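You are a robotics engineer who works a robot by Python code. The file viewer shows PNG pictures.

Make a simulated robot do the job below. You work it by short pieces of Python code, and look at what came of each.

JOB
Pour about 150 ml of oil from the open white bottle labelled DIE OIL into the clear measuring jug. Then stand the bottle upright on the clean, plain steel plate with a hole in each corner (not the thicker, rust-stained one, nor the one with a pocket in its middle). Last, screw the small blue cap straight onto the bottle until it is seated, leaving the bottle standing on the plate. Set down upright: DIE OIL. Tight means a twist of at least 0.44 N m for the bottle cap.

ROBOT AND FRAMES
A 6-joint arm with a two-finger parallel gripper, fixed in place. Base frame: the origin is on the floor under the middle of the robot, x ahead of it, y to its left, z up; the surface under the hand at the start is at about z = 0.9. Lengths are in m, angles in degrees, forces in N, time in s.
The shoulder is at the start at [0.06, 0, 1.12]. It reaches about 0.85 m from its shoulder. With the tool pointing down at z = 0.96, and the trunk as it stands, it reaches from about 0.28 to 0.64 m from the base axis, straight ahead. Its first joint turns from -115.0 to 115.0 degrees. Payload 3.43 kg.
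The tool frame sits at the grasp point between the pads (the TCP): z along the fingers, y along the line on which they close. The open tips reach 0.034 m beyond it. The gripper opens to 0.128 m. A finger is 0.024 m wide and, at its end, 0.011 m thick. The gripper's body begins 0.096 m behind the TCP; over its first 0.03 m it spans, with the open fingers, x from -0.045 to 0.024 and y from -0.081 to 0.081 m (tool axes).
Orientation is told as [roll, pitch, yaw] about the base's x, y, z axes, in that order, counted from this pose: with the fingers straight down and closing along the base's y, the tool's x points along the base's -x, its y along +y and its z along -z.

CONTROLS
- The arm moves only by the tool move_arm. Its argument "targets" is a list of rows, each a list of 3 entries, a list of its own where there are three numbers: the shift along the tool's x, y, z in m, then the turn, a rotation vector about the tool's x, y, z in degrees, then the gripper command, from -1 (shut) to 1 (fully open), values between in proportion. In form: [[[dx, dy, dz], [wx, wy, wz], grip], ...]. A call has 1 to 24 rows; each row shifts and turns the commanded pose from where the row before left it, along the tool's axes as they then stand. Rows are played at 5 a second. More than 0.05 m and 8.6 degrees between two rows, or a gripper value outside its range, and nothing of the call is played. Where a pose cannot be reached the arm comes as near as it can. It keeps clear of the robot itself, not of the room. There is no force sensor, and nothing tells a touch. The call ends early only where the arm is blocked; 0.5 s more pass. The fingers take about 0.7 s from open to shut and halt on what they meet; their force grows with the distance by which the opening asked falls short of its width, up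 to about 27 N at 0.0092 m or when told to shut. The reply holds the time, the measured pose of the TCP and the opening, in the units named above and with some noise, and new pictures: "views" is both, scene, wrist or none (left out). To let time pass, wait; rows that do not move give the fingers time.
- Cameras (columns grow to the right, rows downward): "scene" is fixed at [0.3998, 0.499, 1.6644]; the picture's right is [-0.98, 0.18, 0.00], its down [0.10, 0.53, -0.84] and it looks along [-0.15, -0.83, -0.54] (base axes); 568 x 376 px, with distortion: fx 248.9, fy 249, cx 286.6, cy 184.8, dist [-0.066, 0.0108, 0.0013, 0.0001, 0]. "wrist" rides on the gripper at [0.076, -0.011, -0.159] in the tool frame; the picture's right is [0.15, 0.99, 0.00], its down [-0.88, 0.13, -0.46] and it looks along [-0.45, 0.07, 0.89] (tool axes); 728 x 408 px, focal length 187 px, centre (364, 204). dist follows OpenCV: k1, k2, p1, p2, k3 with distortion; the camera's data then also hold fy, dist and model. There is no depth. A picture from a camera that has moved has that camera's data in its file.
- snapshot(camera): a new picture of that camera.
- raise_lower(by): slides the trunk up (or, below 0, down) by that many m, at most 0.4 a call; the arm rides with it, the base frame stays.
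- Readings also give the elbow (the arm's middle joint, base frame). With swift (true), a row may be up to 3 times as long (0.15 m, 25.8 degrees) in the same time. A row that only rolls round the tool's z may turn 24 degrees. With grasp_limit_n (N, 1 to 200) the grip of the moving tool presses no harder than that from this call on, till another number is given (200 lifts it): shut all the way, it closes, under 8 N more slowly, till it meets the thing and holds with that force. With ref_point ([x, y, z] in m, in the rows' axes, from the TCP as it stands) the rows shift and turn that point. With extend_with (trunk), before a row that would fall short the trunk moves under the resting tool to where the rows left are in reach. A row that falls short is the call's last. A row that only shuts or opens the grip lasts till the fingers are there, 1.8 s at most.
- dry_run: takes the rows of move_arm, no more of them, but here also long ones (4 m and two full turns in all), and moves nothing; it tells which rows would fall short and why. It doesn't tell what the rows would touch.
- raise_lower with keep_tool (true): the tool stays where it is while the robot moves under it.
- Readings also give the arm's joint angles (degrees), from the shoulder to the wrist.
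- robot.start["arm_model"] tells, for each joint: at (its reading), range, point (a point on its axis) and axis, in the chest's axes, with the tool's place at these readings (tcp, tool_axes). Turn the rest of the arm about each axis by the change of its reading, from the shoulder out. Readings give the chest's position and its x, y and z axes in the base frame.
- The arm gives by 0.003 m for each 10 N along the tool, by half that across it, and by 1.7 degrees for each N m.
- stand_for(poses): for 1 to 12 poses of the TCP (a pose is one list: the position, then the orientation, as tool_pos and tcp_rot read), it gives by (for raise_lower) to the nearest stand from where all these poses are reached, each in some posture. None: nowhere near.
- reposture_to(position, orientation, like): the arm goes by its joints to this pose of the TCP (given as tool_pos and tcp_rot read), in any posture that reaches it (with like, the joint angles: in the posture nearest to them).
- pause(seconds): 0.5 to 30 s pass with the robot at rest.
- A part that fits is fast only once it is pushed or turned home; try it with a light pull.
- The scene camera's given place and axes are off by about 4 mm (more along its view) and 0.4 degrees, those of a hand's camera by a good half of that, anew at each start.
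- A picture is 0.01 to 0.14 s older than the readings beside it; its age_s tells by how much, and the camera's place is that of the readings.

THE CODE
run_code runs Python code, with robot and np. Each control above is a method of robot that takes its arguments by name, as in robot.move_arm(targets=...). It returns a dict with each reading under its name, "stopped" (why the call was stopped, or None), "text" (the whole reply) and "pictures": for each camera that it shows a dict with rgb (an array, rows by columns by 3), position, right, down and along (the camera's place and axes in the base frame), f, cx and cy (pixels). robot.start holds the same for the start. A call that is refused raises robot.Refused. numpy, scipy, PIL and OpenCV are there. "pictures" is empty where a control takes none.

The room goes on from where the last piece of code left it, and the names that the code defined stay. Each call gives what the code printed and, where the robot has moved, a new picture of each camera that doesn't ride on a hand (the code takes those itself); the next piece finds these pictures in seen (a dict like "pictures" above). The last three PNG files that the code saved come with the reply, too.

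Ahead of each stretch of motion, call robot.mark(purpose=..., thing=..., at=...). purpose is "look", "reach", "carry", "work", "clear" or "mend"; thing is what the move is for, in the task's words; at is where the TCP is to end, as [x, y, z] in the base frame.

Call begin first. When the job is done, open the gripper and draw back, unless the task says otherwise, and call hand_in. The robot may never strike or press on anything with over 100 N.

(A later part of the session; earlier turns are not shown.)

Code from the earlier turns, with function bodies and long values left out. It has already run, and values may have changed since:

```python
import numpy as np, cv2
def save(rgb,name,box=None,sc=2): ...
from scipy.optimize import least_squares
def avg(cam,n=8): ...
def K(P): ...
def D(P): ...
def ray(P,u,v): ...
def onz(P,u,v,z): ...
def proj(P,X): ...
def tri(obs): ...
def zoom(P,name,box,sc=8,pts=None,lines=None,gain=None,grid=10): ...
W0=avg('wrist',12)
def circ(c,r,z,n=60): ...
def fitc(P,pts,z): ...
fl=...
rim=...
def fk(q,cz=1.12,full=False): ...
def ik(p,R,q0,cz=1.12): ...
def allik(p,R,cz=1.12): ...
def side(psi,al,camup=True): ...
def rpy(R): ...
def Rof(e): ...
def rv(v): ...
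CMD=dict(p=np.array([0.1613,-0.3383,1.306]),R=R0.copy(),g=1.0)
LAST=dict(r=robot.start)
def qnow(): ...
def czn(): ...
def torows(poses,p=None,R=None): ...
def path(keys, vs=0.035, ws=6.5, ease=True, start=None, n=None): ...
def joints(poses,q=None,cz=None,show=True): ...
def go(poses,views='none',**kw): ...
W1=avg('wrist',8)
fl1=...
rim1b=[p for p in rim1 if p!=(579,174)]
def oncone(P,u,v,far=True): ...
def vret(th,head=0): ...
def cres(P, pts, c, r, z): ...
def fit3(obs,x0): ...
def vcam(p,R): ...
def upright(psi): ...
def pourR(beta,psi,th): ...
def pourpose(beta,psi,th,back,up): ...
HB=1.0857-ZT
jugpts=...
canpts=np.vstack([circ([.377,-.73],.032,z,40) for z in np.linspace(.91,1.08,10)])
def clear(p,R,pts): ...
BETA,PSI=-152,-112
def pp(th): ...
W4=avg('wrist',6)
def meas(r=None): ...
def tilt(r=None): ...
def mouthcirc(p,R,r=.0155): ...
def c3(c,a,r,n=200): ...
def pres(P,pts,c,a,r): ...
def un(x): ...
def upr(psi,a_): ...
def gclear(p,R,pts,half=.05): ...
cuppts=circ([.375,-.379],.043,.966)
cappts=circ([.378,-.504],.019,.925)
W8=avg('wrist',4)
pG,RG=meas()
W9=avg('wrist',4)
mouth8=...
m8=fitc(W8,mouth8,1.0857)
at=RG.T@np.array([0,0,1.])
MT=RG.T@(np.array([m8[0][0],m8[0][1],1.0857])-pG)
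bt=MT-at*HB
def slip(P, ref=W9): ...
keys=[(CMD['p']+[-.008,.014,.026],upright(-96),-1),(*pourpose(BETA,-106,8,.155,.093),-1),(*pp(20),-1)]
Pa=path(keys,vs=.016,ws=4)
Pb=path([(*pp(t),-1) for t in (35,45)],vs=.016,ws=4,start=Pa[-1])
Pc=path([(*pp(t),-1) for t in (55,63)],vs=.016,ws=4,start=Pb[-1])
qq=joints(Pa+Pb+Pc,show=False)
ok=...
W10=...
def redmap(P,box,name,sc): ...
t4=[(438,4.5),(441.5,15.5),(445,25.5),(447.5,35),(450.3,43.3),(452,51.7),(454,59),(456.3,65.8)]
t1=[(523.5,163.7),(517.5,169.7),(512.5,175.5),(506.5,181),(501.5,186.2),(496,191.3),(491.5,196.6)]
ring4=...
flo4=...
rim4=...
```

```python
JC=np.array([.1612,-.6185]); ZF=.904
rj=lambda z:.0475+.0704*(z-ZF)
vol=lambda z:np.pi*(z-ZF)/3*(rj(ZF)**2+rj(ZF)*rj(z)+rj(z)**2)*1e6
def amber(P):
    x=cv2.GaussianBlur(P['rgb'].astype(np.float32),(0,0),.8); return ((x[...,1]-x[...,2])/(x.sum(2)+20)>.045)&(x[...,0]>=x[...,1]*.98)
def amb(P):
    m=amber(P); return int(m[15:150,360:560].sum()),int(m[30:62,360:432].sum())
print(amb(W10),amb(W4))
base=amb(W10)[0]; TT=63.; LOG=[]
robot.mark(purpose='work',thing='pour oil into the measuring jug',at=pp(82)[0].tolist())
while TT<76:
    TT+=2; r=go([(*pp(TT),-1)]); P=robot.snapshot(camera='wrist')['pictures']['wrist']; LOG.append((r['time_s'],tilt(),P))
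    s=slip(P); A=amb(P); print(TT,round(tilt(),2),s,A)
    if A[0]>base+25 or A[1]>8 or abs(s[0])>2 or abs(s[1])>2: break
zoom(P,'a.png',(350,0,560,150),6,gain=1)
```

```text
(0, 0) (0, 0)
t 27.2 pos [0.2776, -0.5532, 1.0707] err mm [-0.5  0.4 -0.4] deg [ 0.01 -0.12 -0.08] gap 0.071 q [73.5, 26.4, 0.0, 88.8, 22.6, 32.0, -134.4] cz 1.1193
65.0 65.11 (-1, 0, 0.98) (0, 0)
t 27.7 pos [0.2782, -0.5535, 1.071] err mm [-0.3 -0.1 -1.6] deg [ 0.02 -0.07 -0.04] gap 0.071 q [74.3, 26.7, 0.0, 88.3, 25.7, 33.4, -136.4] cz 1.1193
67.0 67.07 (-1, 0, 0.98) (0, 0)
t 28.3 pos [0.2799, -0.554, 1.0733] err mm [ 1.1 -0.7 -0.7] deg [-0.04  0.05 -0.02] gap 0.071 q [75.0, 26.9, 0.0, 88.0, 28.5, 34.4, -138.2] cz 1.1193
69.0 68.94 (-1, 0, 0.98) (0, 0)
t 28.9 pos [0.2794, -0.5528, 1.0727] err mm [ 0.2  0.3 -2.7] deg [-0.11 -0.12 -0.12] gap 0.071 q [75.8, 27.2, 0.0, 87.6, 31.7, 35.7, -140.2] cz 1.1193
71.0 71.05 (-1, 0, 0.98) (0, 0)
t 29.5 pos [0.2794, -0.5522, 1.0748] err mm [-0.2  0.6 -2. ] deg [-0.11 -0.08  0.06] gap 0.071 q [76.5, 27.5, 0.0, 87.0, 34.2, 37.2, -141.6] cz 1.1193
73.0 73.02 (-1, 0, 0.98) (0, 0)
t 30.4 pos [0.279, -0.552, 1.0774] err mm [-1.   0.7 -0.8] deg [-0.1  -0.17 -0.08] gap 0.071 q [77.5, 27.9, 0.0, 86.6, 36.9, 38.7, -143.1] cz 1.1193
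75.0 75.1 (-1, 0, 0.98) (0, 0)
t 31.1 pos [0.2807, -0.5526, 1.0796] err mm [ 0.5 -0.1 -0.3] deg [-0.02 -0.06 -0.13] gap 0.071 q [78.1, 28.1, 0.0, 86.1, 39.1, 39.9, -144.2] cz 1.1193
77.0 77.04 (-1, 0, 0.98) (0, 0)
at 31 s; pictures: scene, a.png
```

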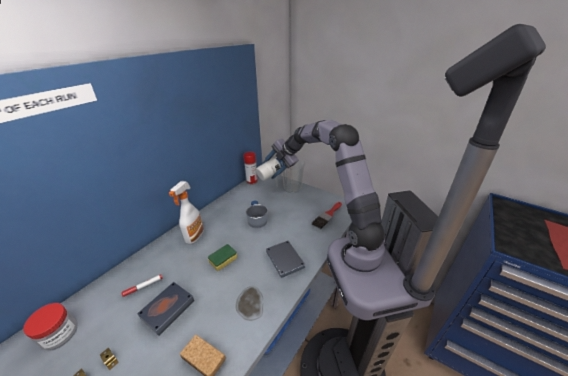

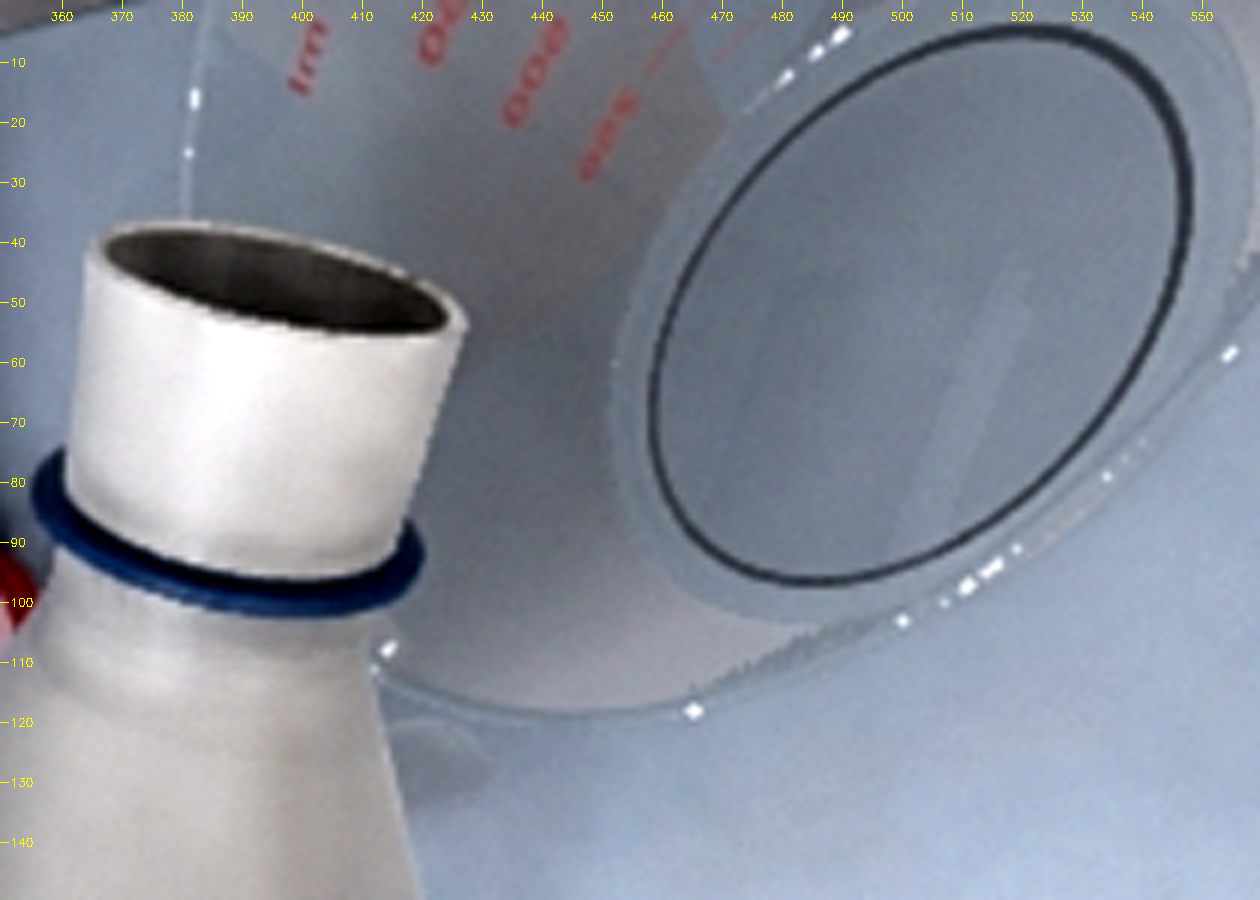

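```python
def amb(P):
    m=amber(P); return int(m[0:130,360:600].sum()),int(m[30:62,360:432].sum())
while TT<86:
    TT+=1.5; r=go([(*pp(TT),-1)]); P=robot.snapshot(camera='wrist')['pictures']['wrist']; LOG.append((r['time_s'],tilt(),P))
    s=slip(P); A=amb(P); print(TT,round(tilt(),2),s,A)
    if A[0]>15 or A[1]>6 or abs(s[0])>2 or abs(s[1])>2: break
zoom(P,'a.png',(350,0,620,150),5,gain=1)
```

```text
t 32.8 pos [0.2807, -0.5509, 1.0793] err mm [ 0.4  1.6 -2.1] deg [-0.12 -0.23 -0.11] gap 0.071 q [78.7, 28.4, 0.0, 85.9, 41.3, 41.0, -145.3] cz 1.1193
78.5 78.65 (-1, 0, 0.98) (0, 0)
t 33.6 pos [0.2805, -0.5525, 1.0823] err mm [ 0.2 -0.  -0.7] deg [ 0.14 -0.2  -0.14] gap 0.071 q [79.4, 28.7, 0.0, 85.3, 42.5, 42.5, -145.6] cz 1.1193
80.0 80.24 (-1, 0, 0.98) (0, 0)
t 34.6 pos [0.2809, -0.5514, 1.0834] err mm [ 0.7  1.1 -1.1] deg [-0.09 -0.22 -0.15] gap 0.071 q [79.9, 29.2, 0.0, 84.9, 44.2, 43.5, -146.5] cz 1.1193
81.5 81.65 (-1, 0, 0.97) (0, 0)
t 35.3 pos [0.2801, -0.5536, 1.0848] err mm [ 0.  -1.  -1.2] deg [0.11 0.17 0.05] gap 0.071 q [80.4, 29.7, 0.0, 84.0, 45.1, 44.9, -146.5] cz 1.1193
83.0 82.9 (-1, 0, 0.97) (188, 157)
at 35 s; pictures: scene, a.png
```

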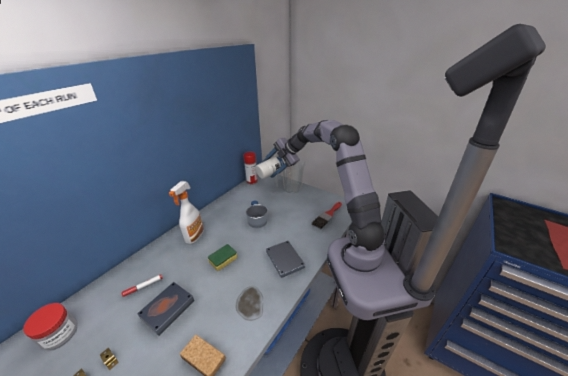

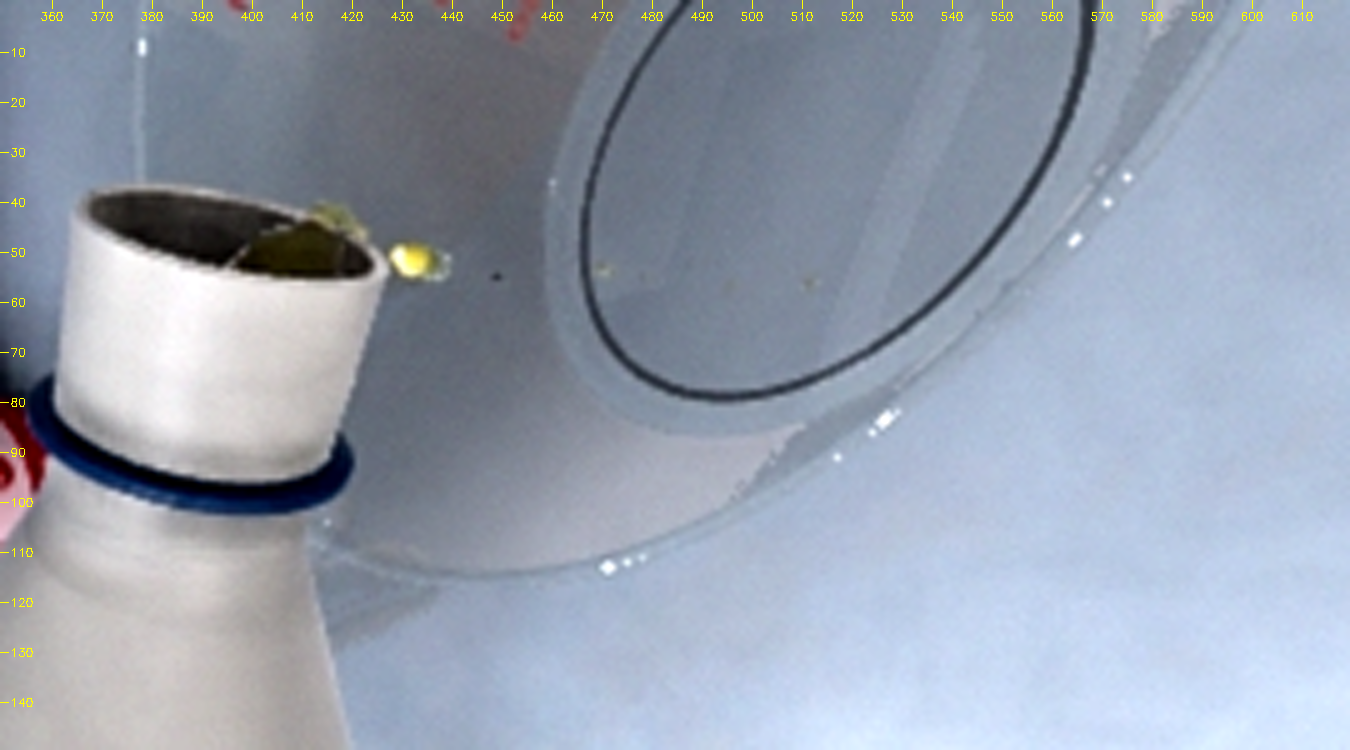

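```python
r=go([(*pp(t),-1) for t in np.linspace(83.6,88,8)]); TT=88
P=robot.snapshot(camera='wrist')['pictures']['wrist']; LOG.append((r['time_s'],tilt(),P)); print(tilt(),slip(P))
Pa_=P
r=robot.pause(seconds=1.5); LAST['r']=r
P=robot.snapshot(camera='wrist')['pictures']['wrist']; LOG.append((r['time_s'],tilt(),P)); Sx=robot.snapshot(camera='scene')['pictures']['scene']
zoom(Pa_,'a.png',(350,0,640,150),5); zoom(P,'b.png',(350,0,640,150),5,lines=[proj(P,circ(JC,rj(z),z)) for z in (ZF,.9245)]); zoom(Sx,'c.png',(268,150,312,198),16)
```

```text
t 40.1 pos [0.2784, -0.5531, 1.0884] err mm [-0.8 -0.  -2.7] deg [-0.08 -0.01 -0.17] gap 0.071 q [82.4, 30.9, 0.0, 82.8, 50.0, 48.7, -148.3] cz 1.1193
87.96951043095024 (0, 0, 0.98)
at 42 s; pictures: scene, a.png, b.png, c.png
```

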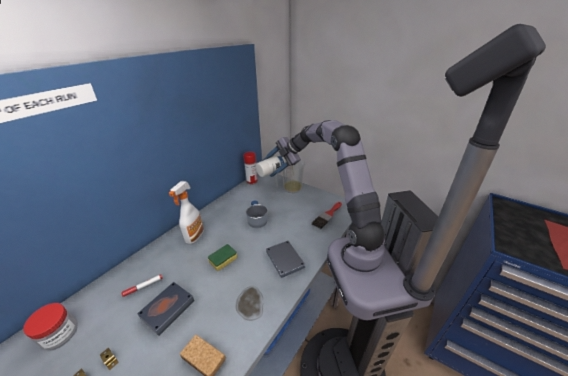

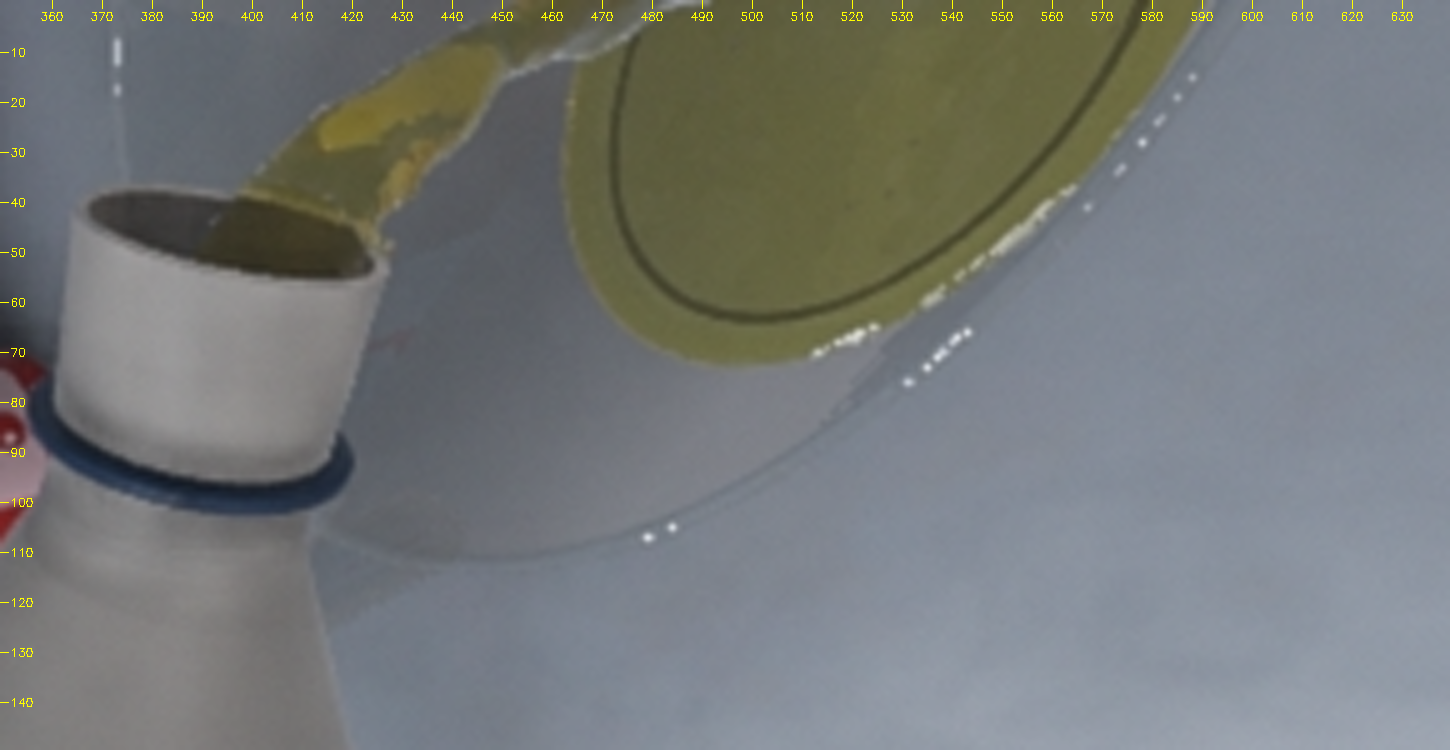

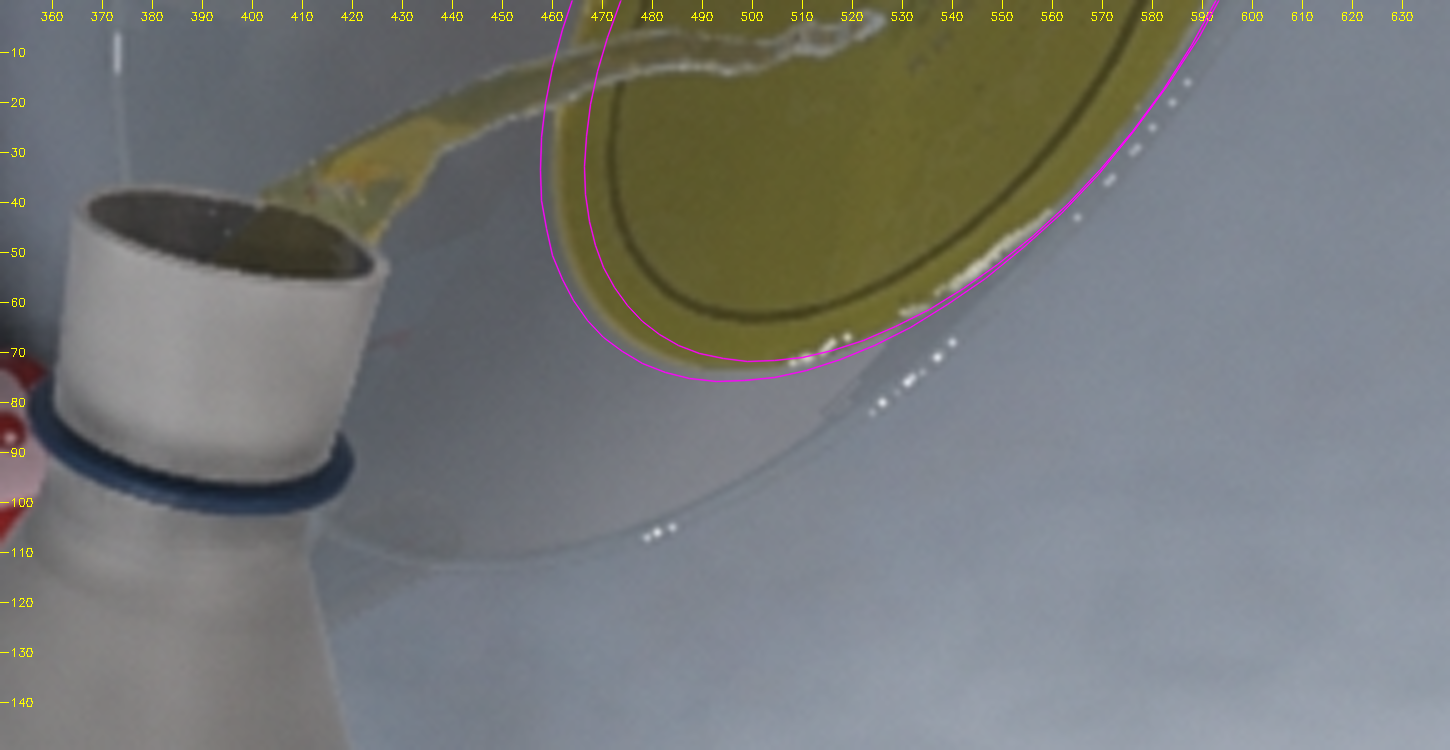

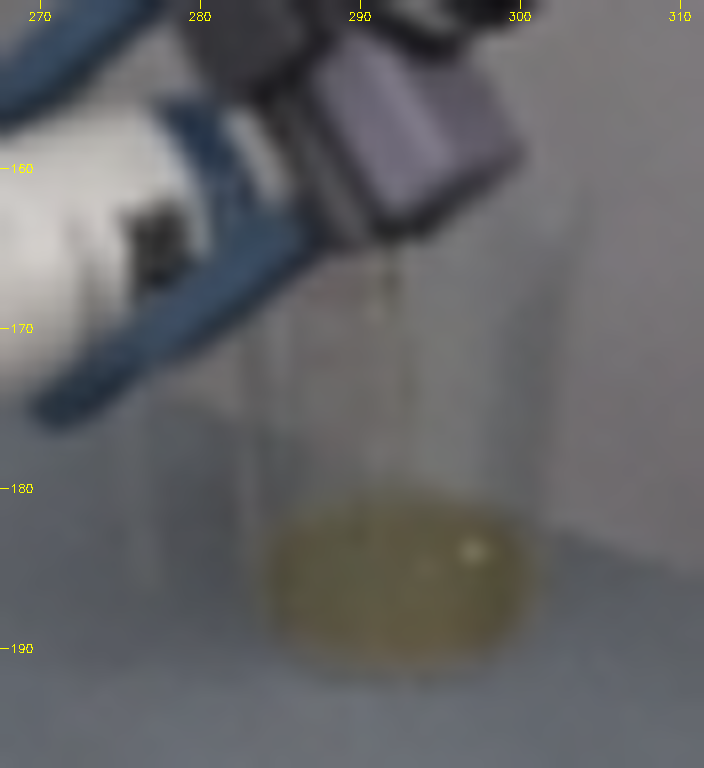

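```python
from scipy.ndimage import map_coordinates as mc
def samp(im,uv): return mc(im,[uv[:,1],uv[:,0]],order=1,mode='nearest')
def inside(uv): return (uv[:,0]>2).all() and (uv[:,0]<725).all() and (uv[:,1]>2).all() and (uv[:,1]<405).all()
def ringfit(P,c0=(.1618,-.6184),r0=.0404):
    g=P['rgb'].astype(float).sum(2); pts=[]; rr=np.linspace(r0-.0045,r0+.004,60)
    for t in np.radians(np.arange(0,360,5)):
        X=np.stack([c0[0]+rr*np.cos(t),c0[1]+rr*np.sin(t),0*rr+.9034],1); uv=proj(P,X)
        if not inside(uv): continue
        s=samp(g,uv); d=np.median(s)-s
        if d.max()<.15*np.median(s): continue
        w=np.clip(d-.5*d.max(),0,None); pts.append((X[:,:2]*w[:,None]).sum(0)/w.sum())
    pts=np.array(pts); o=least_squares(lambda c:(np.linalg.norm(pts-c,axis=1)-r0)*1000,c0,loss='soft_l1',f_scale=.2,x_scale=.001)
    return o.x,len(pts),np.median(np.abs(o.fun))
def level(P,az=None,show=False):
    c,n,e=ringfit(P); x=P['rgb'].astype(float); ch=((x[...,0]+x[...,1])/2-x[...,2]); zs=np.linspace(.885,.955,141); out=[]
    for t in (np.arange(0,360,6) if az is None else az):
        a=np.radians(t); uv=proj(P,np.stack([c[0]+rj(zs)*np.cos(a),c[1]+rj(zs)*np.sin(a),zs],1))
        if not inside(uv): continue
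        cen=proj(P,circ(c,rj(.92),.92,361))[int(t)%360:int(t)%360+2]; tg=cen[1]-cen[0]; tg/=np.linalg.norm(tg)
        sens=abs((uv[-1]-uv[0])@[tg[1],-tg[0]])/70
        if sens<.22: continue
        s=samp(ch,uv); hi,lo=s[:15].mean(),s[-25:].mean()
        if hi-lo<18: continue
        i=np.where(s<(hi+lo)/2)[0][0]
        if i: out.append((t,zs[i-1]+(s[i-1]-(hi+lo)/2)/(s[i-1]-s[i])*(zs[1]-zs[0])))
    if show: print(c.round(4),n,round(e,2),[(int(t),round(vol(z))) for t,z in out])
    return np.median([vol(z) for t,z in out]) if out else np.nan
Pn=robot.snapshot(camera='wrist')['pictures']['wrist']
for Q in (Pa_,LOG[-1][2],Pn): print(level(Q,show=True))
for Q in (W4,W10,LOG[6][2],LOG[9][2]): print(ringfit(Q))
zoom(Pn,'a.png',(350,0,640,150),5)
```

```text
[ 0.162  -0.6201] 39 0.09 [(0, 53), (6, 55), (12, 56), (18, 56), (24, 55), (30, 53), (36, 56), (324, 45), (330, 53), (336, 52), (342, 54), (348, 54), (354, 55)]
54.49519684026026
[ 0.1623 -0.6203] 37 0.05 [(0, 82), (6, 84), (12, 85), (18, 85), (24, 86), (30, 86), (36, 84), (306, 85), (312, 250), (324, 76), (330, 84), (336, 82), (342, 85), (348, 86), (354, 85)]
84.56534670413728
[ 0.1627 -0.6199] 38 0.19 [(0, 98), (6, 97), (12, 95), (18, 93), (24, 94), (30, 90), (36, 87), (306, 105), (312, 102), (318, 109), (324, 106), (330, 102), (336, 106), (342, 103), (348, 101), (354, 99)]
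99.84952721938667
(array([ 0.16165635, -0.61758264]), 62, np.float64(0.31991410872092907))
(array([ 0.16195777, -0.61795437]), 56, np.float64(0.257952607322115))
(array([ 0.16165424, -0.6200203 ]), 66, np.float64(0.25797631160426326))
(array([ 0.16147462, -0.6185841 ]), 50, np.float64(0.1610298900048407))
at 45 s; pictures: a.png
```

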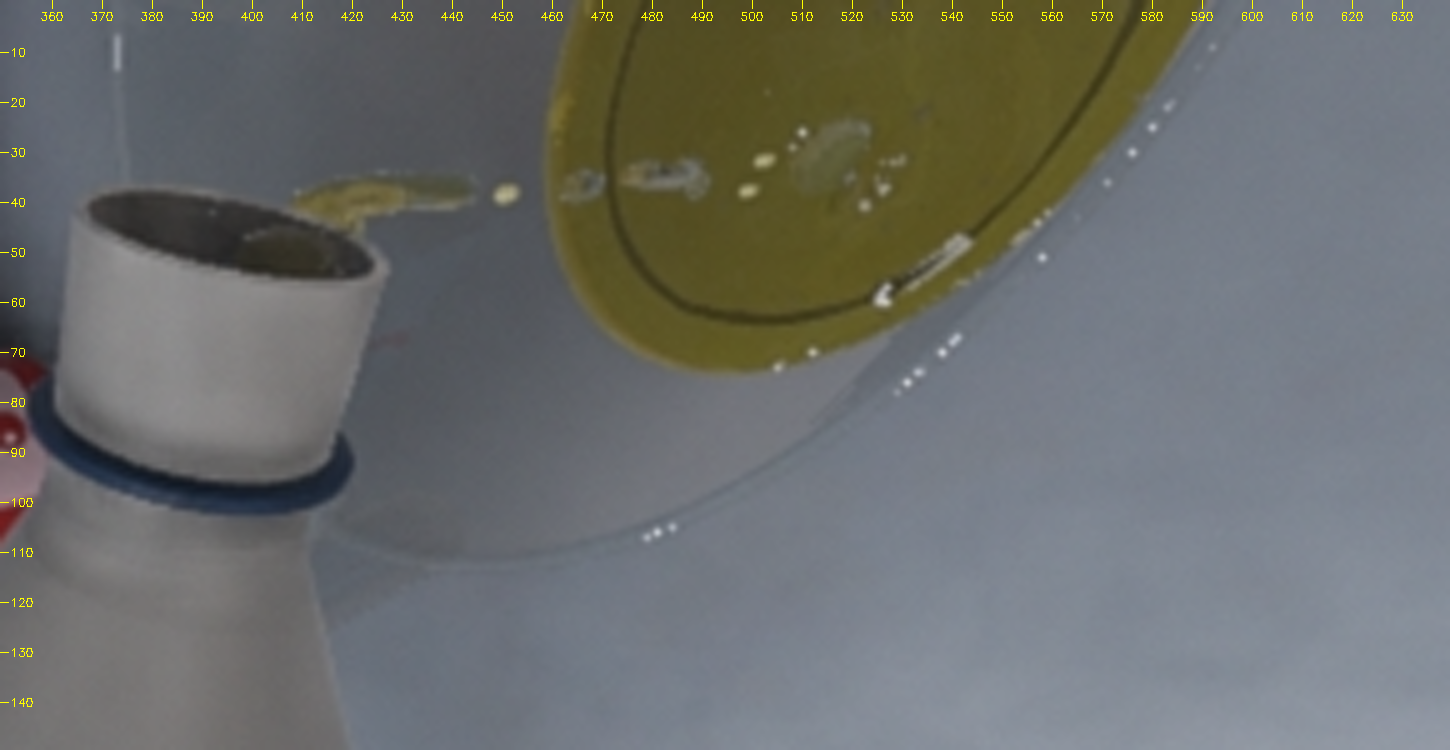

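```python
def ringfit(P,zr=.9034,c0=(.1618,-.619),r0=.0404):
    g=P['rgb'].astype(float).sum(2); pts=[]; rr=np.linspace(r0-.0045,r0+.004,60)
    T=np.radians(np.arange(0,360,5)); X=np.stack([c0[0]+np.outer(np.cos(T),rr),c0[1]+np.outer(np.sin(T),rr),np.full((72,60),zr)],2)
    UV=proj(P,X.reshape(-1,3)).reshape(72,60,2); SS=samp(g,UV.reshape(-1,2)).reshape(72,60)
    for x,uv,s in zip(X,UV,SS):
        if not inside(uv): continue
        d=np.median(s)-s
        if d.max()<.13*np.median(s): continue
        w=np.clip(d-.5*d.max(),0,None); pts.append((x[:,:2]*w[:,None]).sum(0)/w.sum())
    pts=np.array(pts); o=least_squares(lambda c:(np.linalg.norm(pts-c,axis=1)-r0)*1000,c0,loss='soft_l1',f_scale=.2,x_scale=.001)
    return o.x,len(pts),np.median(np.abs(o.fun))
def edge(P,c,az):
    x=P['rgb'].astype(float); ch=((x[...,0]+x[...,1])/2-x[...,2]); zs=np.linspace(.885,.955,141); out=[]
    for t in az:
        a=np.radians(t); uv=proj(P,np.stack([c[0]+rj(zs)*np.cos(a),c[1]+rj(zs)*np.sin(a),zs],1))
        if not inside(uv): continue
        s=samp(ch,uv); hi,lo=s[:30].mean(),s[-20:].mean()
        if hi-lo<18: continue
        i=np.where(s<(hi+lo)/2)[0][0]
        if i: out.append((t,zs[i-1]+(s[i-1]-(hi+lo)/2)/(s[i-1]-s[i])*(zs[1]-zs[0])))
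    return np.array(out)
def level(P,az=range(-48,37,6),show=False,z=.92):
    for it in range(3):
        c,n,e=ringfit(P,.9034+.35*(z-ZF)); o=edge(P,c,az); z=np.median(o[:,1])
    if show: print(c.round(4),n,round(e,2),[(int(t),round(vol(z_))) for t,z_ in o])
    return vol(z)
import time; t0=time.time()
Pm=robot.snapshot(camera='wrist')['pictures']['wrist']
for Q in (Pa_,LOG[-1][2],Pn,Pm): print(level(Q,show=True),vol(np.median(edge(Q,(.1617,-.6195),range(-24,25,6))[:,1])))
print(time.time()-t0)
zoom(LOG[9][2],'b.png',(350,20,450,80),8,gain=1); zoom(Pm,'a.png',(350,0,640,150),5)
```

```text
[ 0.1612 -0.6197] 38 0.18 [(-36, 57), (-30, 67), (-24, 66), (-18, 69), (-12, 71), (-6, 72), (0, 71), (6, 73), (12, 75), (18, 74), (24, 72), (30, 70), (36, 74)]
71.08742574655233 59.79542359511879
[ 0.161  -0.6198] 36 0.15 [(-48, 222), (-42, 40), (-36, 93), (-30, 104), (-24, 103), (-18, 107), (-12, 109), (-6, 110), (0, 108), (6, 111), (12, 112), (18, 113), (24, 113), (30, 112), (36, 110)]
109.55176797614502 93.89594537828016
[ 0.1611 -0.6191] 38 0.28 [(-48, 127), (-42, 132), (-36, 133), (-30, 132), (-24, 137), (-18, 133), (-12, 133), (-6, 132), (0, 132), (6, 131), (12, 129), (18, 127), (24, 125), (30, 122), (36, 116)]
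131.64433854593108 119.8073211284752
[ 0.1607 -0.6196] 36 0.81 [(-48, 135), (-42, 140), (-36, 144), (-30, 143), (-24, 146), (-18, 156), (-12, 147), (-6, 151), (0, 154), (6, 152), (12, 150), (18, 151), (24, 150), (30, 148), (36, 157)]
150.0258382963971 127.29363864544301
42.995465993881226
at 48 s; pictures: b.png, a.png
```

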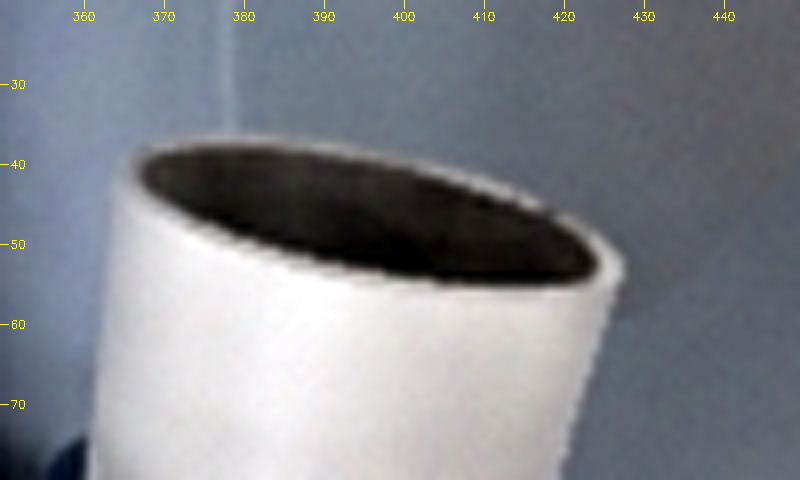

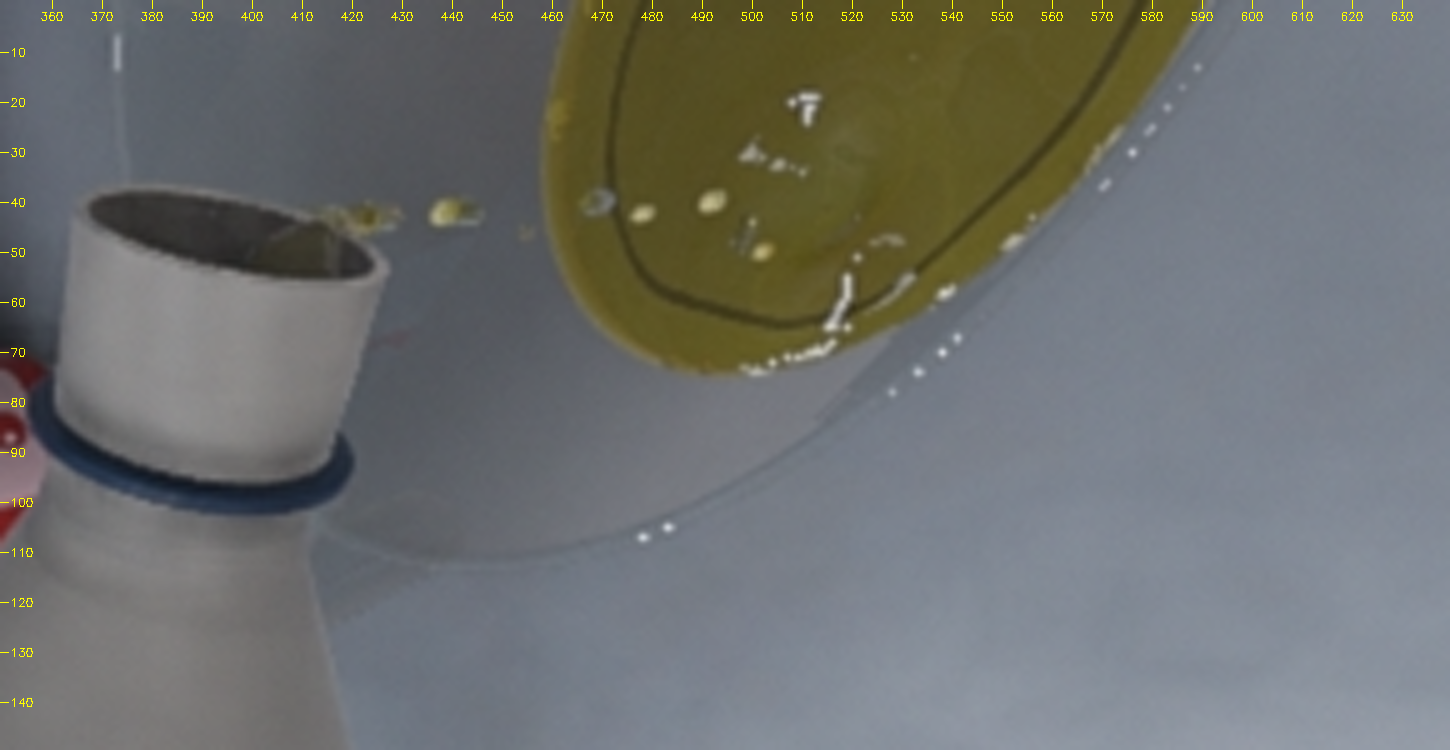

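```python
def proj(P,X):
    X=np.atleast_2d(np.array(X,float))-P['position']; z=X@P['along']; x=X@P['right']/z; y=X@P['down']/z
    if 'dist' in P:
        k1,k2,p1,p2,k3=P['dist']; r2=x*x+y*y; d=1+k1*r2+k2*r2**2+k3*r2**3
        x,y=x*d+2*p1*x*y+p2*(r2+2*x*x),y*d+p1*(r2+2*y*y)+2*p2*x*y
    return np.stack([P['f']*x+P['cx'],P.get('fy',P['f'])*y+P['cy']],1)
Pq=robot.snapshot(camera='wrist')['pictures']['wrist']; Sq=avg('scene',10)
def lin(x): x=x/255.; return np.where(x<.04045,x/12.92,((x+.055)/1.055)**2.4)
for n,Q in [('dry',LOG[9][2]),('dry2',LOG[10][2]),('40.1',Pa_),('41.6',LOG[-1][2]),('44.4',Pn),('47.2',Pm),('now',Pq)]:
    x=Q['rgb'].astype(float); pts=proj(Q,[[JC[0]+dx,JC[1]+dy,.906] for dx in np.linspace(.012,.028,12) for dy in np.linspace(-.02,-.008,12)]); 
    c=np.array([np.median(samp(x[...,i],pts)) for i in range(3)]); ref=np.median(x[100:140,560:620].reshape(-1,3),0)
    print(n,pts.mean(0).round(),c,ref,np.log(lin(c)/lin(ref)).round(3))
    if n[0]!='d': print('   edge',vol(np.median(edge(Q,(.1617,-.6195),range(-24,25,6))[:,1])).round(1),Q['position'].round(4), 'row30',(x[28:33,454:468,0]-x[28:33,454:468,2]).mean(0).round())
zoom(Sq,'c.png',(278,172,308,198),30,lines=[proj(Sq,circ(JC,rj(z),z))+[.3,-1.3] for z in (ZF,.9245)]); zoom(Pq,'a.png',(440,0,520,80),12)
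```

```text
dry [480.  43.] [81.32158926 85.26817034 91.69812451] [114. 121. 131.] [-0.707 -0.738 -0.759]
dry2 [481.  40.] [ 91.20599429  95.92009898 103.16889991] [129. 137. 149.] [-0.736 -0.762 -0.792]
40.1 [490.  20.] [92.97341179 92.21117175 60.96999941] [139. 147. 159.] [-0.859 -0.998 -2.006]
   edge 59.8 [ 0.1321 -0.5606  1.1874] row30 [-5. -5. -6. -7. -8. -8. -6.  1. 14. 26. 33. 34. 33. 32.]
41.6 [490.  20.] [92.67469856 88.36178017 44.80383996] [140. 148. 161.] [-0.881 -1.102 -2.617]
   edge 93.9 [ 0.1323 -0.5604  1.1877] row30 [-5. -6. -6. -6. -4.  4. 20. 39. 51. 54. 52. 51. 50. 50.]
44.4 [490.  20.] [83.02945089 76.47323759 33.84093556] [129. 137. 148.] [-0.931 -1.229 -2.926]
   edge 119.8 [ 0.1322 -0.5603  1.1878] row30 [-4. -5. -4.  0. 12. 30. 46. 54. 56. 54. 52. 50. 49. 49.]
47.2 [490.  20.] [84.50723753 77.43495432 33.98494798] [131. 139. 151.] [-0.928 -1.235 -2.963]
   edge 127.3 [ 0.1322 -0.5603  1.1878] row30 [-4. -4. -2.  7. 23. 42. 54. 58. 58. 55. 53. 52. 52. 52.]
now [490.  20.] [90.90628053 83.04389947 37.21328177] [142. 150. 162.] [-0.952 -1.259 -2.962]
   edge 137.4 [ 0.1322 -0.5603  1.1878] row30 [-4. -4. -0. 12. 32. 51. 61. 64. 63. 60. 58. 56. 56. 55.]
at 52 s; pictures: c.png, a.png
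```

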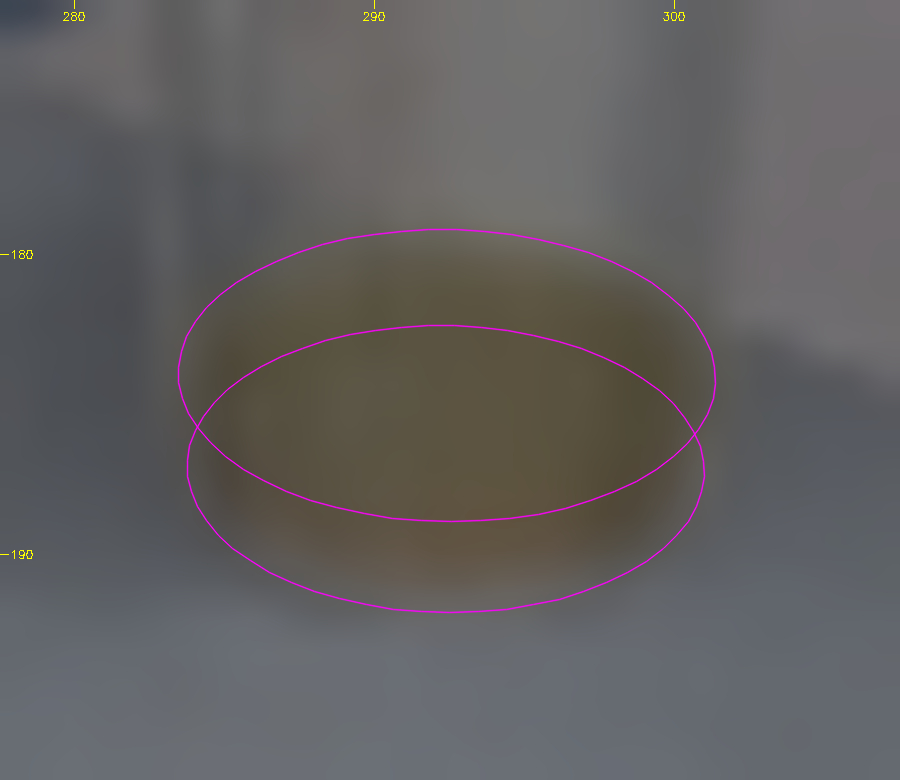

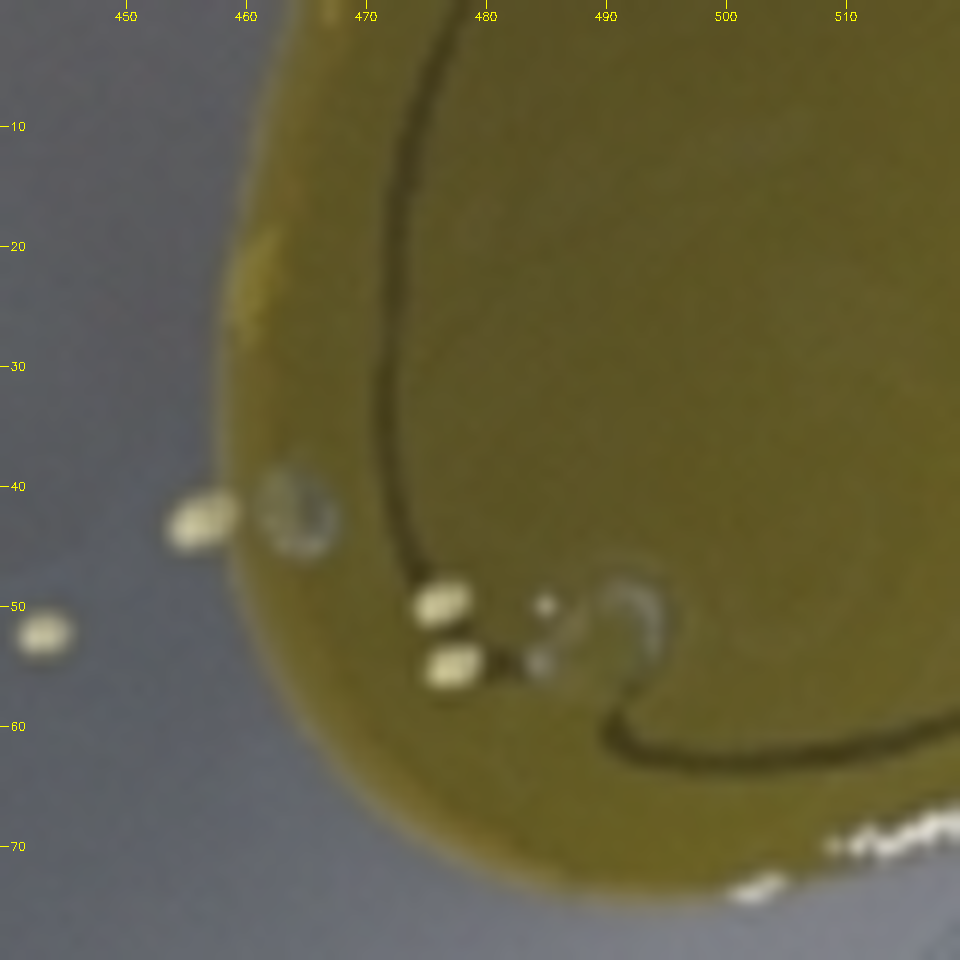

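```python
def ed(Q): return vol(np.median(edge(Q,(.1617,-.6195),range(-18,31,4))[:,1]))
Q=robot.snapshot(camera='wrist')['pictures']['wrist']; e0=ed(Q); print('start',e0)
r=go([(*pp(t),-1) for t in (89,90,90.6)]); t1=r['time_s']; L2=[]
for i in range(9):
    Q=robot.snapshot(camera='wrist')['pictures']['wrist']; e=ed(Q); L2.append(Q); print(r['time_s'],round(tilt(r),2),round(e,1),Q['position'].round(4))
    if e>=162 or r['time_s']-t1>3.2: break
    r=robot.pause(seconds=.5)
r=go([(*pp(t),-1) for t in (88,84.5,81,77,73,69,66,64)])
r=robot.pause(seconds=1.0); LAST['r']=r
W11=avg('wrist',8); S11=avg('scene',10); print(tilt(),slip(W11))
zoom(W11,'a.png',(395,0,545,150),8); zoom(L2[-1],'b.png',(350,0,640,150),5)
```

```text
start 136.46956866060864
t 55.8 pos [0.2785, -0.5536, 1.094] err mm [ 0.1 -0.1  0.1] deg [-0.1  -0.17 -0.36] gap 0.0707 q [83.5, 31.4, 0.0, 82.2, 52.3, 50.7, -149.0] cz 1.1193
55.8 90.7 124.6 [ 0.1269 -0.5613  1.1856]
56.5 90.7 134.2 [ 0.1269 -0.5612  1.1857]
57.2 90.7 143.0 [ 0.1269 -0.5612  1.1858]
57.9 90.7 145.5 [ 0.1269 -0.5612  1.1858]
58.8 90.7 151.7 [ 0.1269 -0.5612  1.1858]
59.6 90.7 154.4 [ 0.1269 -0.5612  1.1858]
t 61.9 pos [0.2791, -0.5524, 1.0693] err mm [ 1.2  1.4 -1.1] deg [-0.07 -0.28  0.12] gap 0.0707 q [73.1, 26.4, 0.0, 89.1, 21.3, 31.4, -133.6] cz 1.1193
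64.21214336056045 (-1, 0, 0.98)
at 63 s; pictures: scene, a.png, b.png
```

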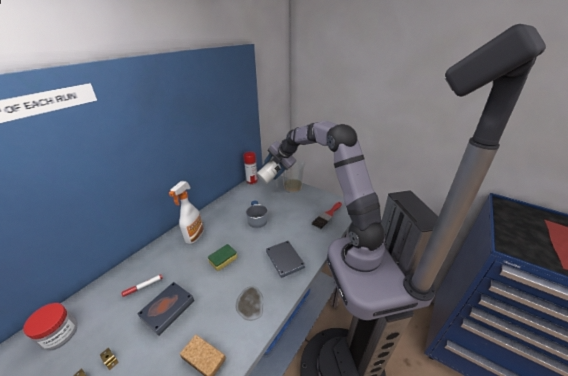

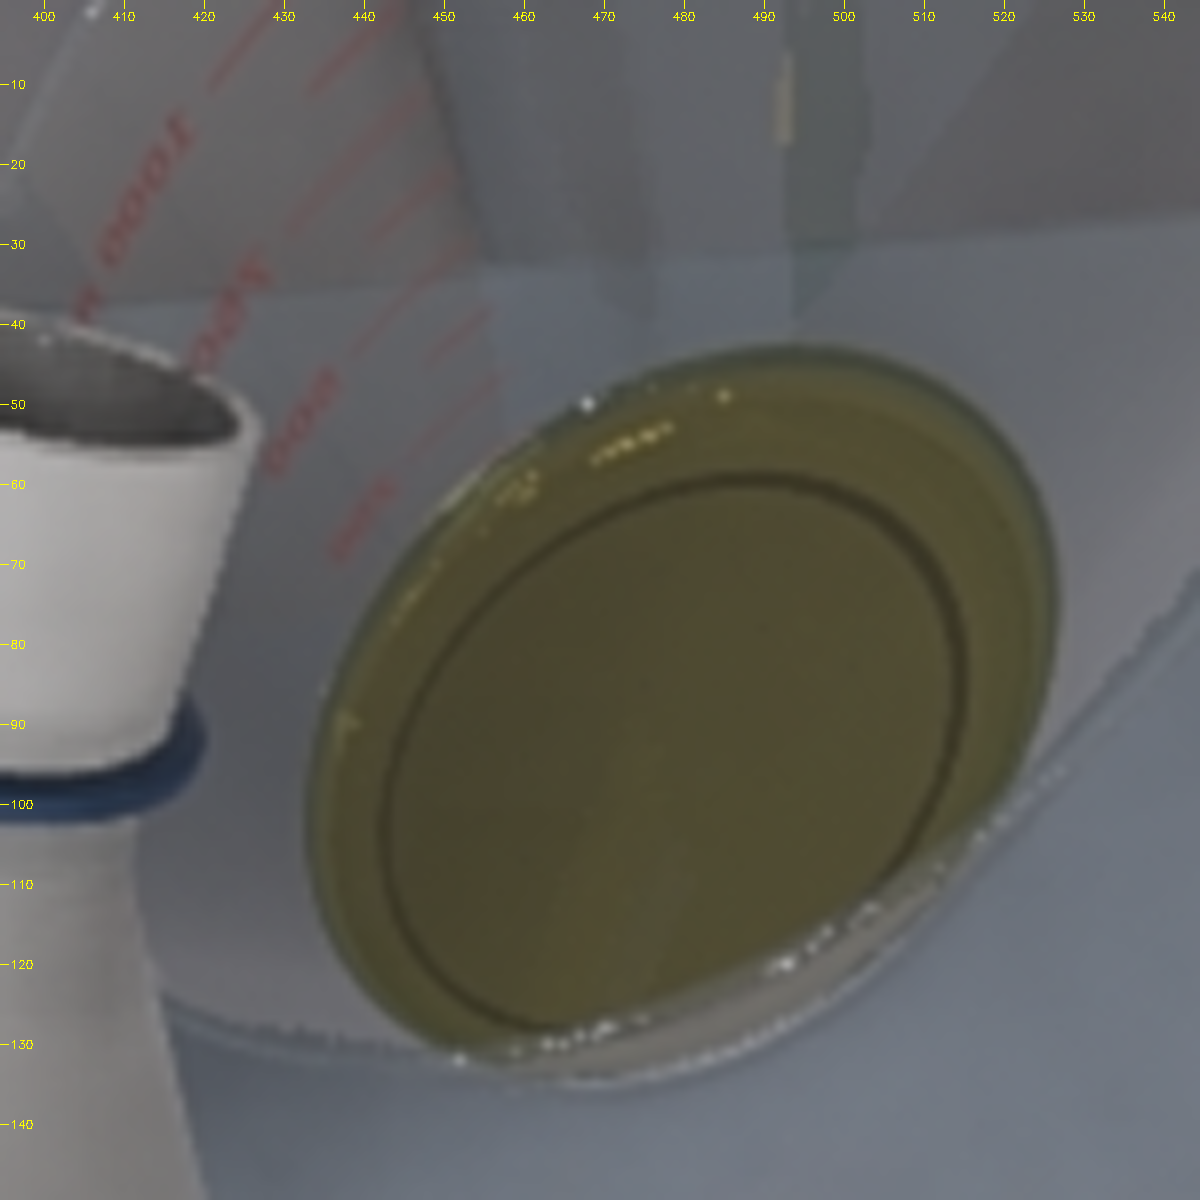

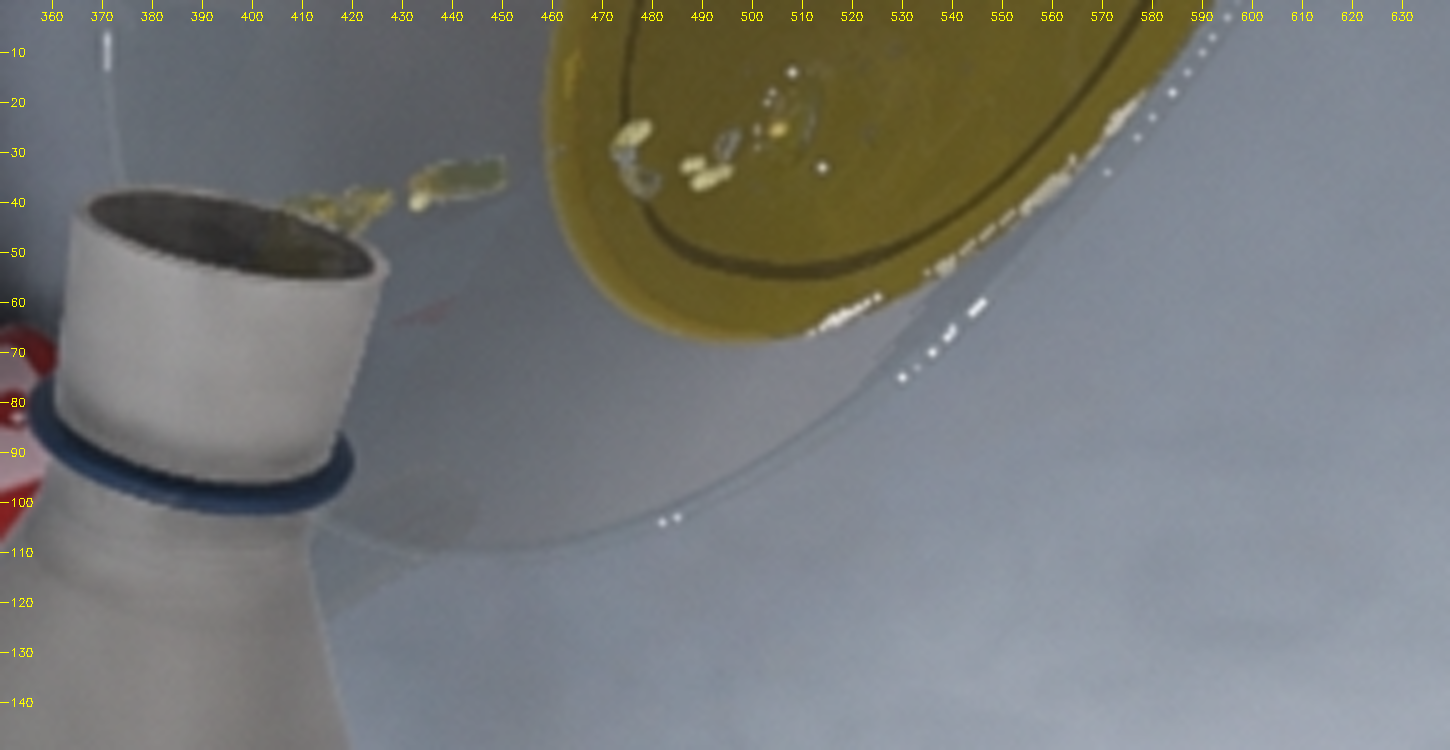

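```python
def unwrap(P,c,az,zs):
    A,Z=np.meshgrid(np.radians(az),zs); X=np.stack([c[0]+rj(Z)*np.cos(A),c[1]+rj(Z)*np.sin(A),Z],2).reshape(-1,3); uv=proj(P,X)
    return np.stack([mc(P['rgb'][...,i].astype(float),[uv[:,1],uv[:,0]],order=3,mode='nearest').reshape(A.shape) for i in range(3)],2)
az=np.arange(-200,40,.25); zs=np.arange(.99,.89,-.00025)
ims=[]
for Q,zr in ((W10,.9034),(W11,.9034+.35*.019)):
    c,n,e=ringfit(Q,zr); print(c,n,e)
    U=unwrap(Q,c,az,zs); U=np.clip((U-45)*3,0,255).astype(np.uint8).copy()
    for z in np.arange(.9,.99,.01):
        y=int(round((.99-z)/.00025)); cv2.line(U,(0,y),(15,y),(0,255,0),1); cv2.line(U,(440,y),(450,y),(0,255,0),1); cv2.putText(U,'%.2f'%z,(18,y+4),0,.4,(0,255,0),1)
    ims.append(U)
    x=unwrap(Q,c,np.arange(-98,-88,1.),zs).mean(1); red=x[:,0]-x[:,1]
    from scipy.signal import find_peaks
    pk=find_peaks(red,prominence=1)[0]; print('ticks',zs[pk].round(4))
    if Q is W11:
        for a0 in (-170,-150,-130,-110,-70,-50,-30,-10,10):
            x=unwrap(Q,c,np.arange(a0-6,a0+6,1.),zs).mean(1); b=x[:,2]; sel=(zs<.94)&(zs>.905); bb=b[sel]; zz=zs[sel]; g=np.gradient(x[sel][:,1])
            print(a0,'half blue',zz[np.argmax(bb<(bb[:12].mean()+bb[-20:].mean())/2)].round(4),'steepest green',zz[g.argmin()].round(4))
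save(np.vstack(ims),'a.png',sc=1.5)
zoom(S11,'c.png',(278,172,308,198),30,lines=[proj(S11,circ(JC,rj(z),z))+[.3,-1.3] for z in (ZF,.9245)])
```

```text
[ 0.16190695 -0.61796247] 58 0.24434198767898235
ticks [0.9883 0.9753 0.9605 0.9453 0.9298]
[ 0.16187876 -0.62088547] 64 1.4179594889397011
ticks [0.9863 0.9728 0.958  0.943  0.927  0.9118]
-170 half blue 0.926 steepest green 0.9263
-150 half blue 0.9255 steepest green 0.9258
-130 half blue 0.925 steepest green 0.9255
-110 half blue 0.9238 steepest green 0.9068
-70 half blue 0.9243 steepest green 0.925
-50 half blue 0.924 steepest green 0.9248
-30 half blue 0.924 steepest green 0.9253
-10 half blue 0.9238 steepest green 0.925
10 half blue 0.924 steepest green 0.9253
at 63 s; pictures: a.png, c.png
```

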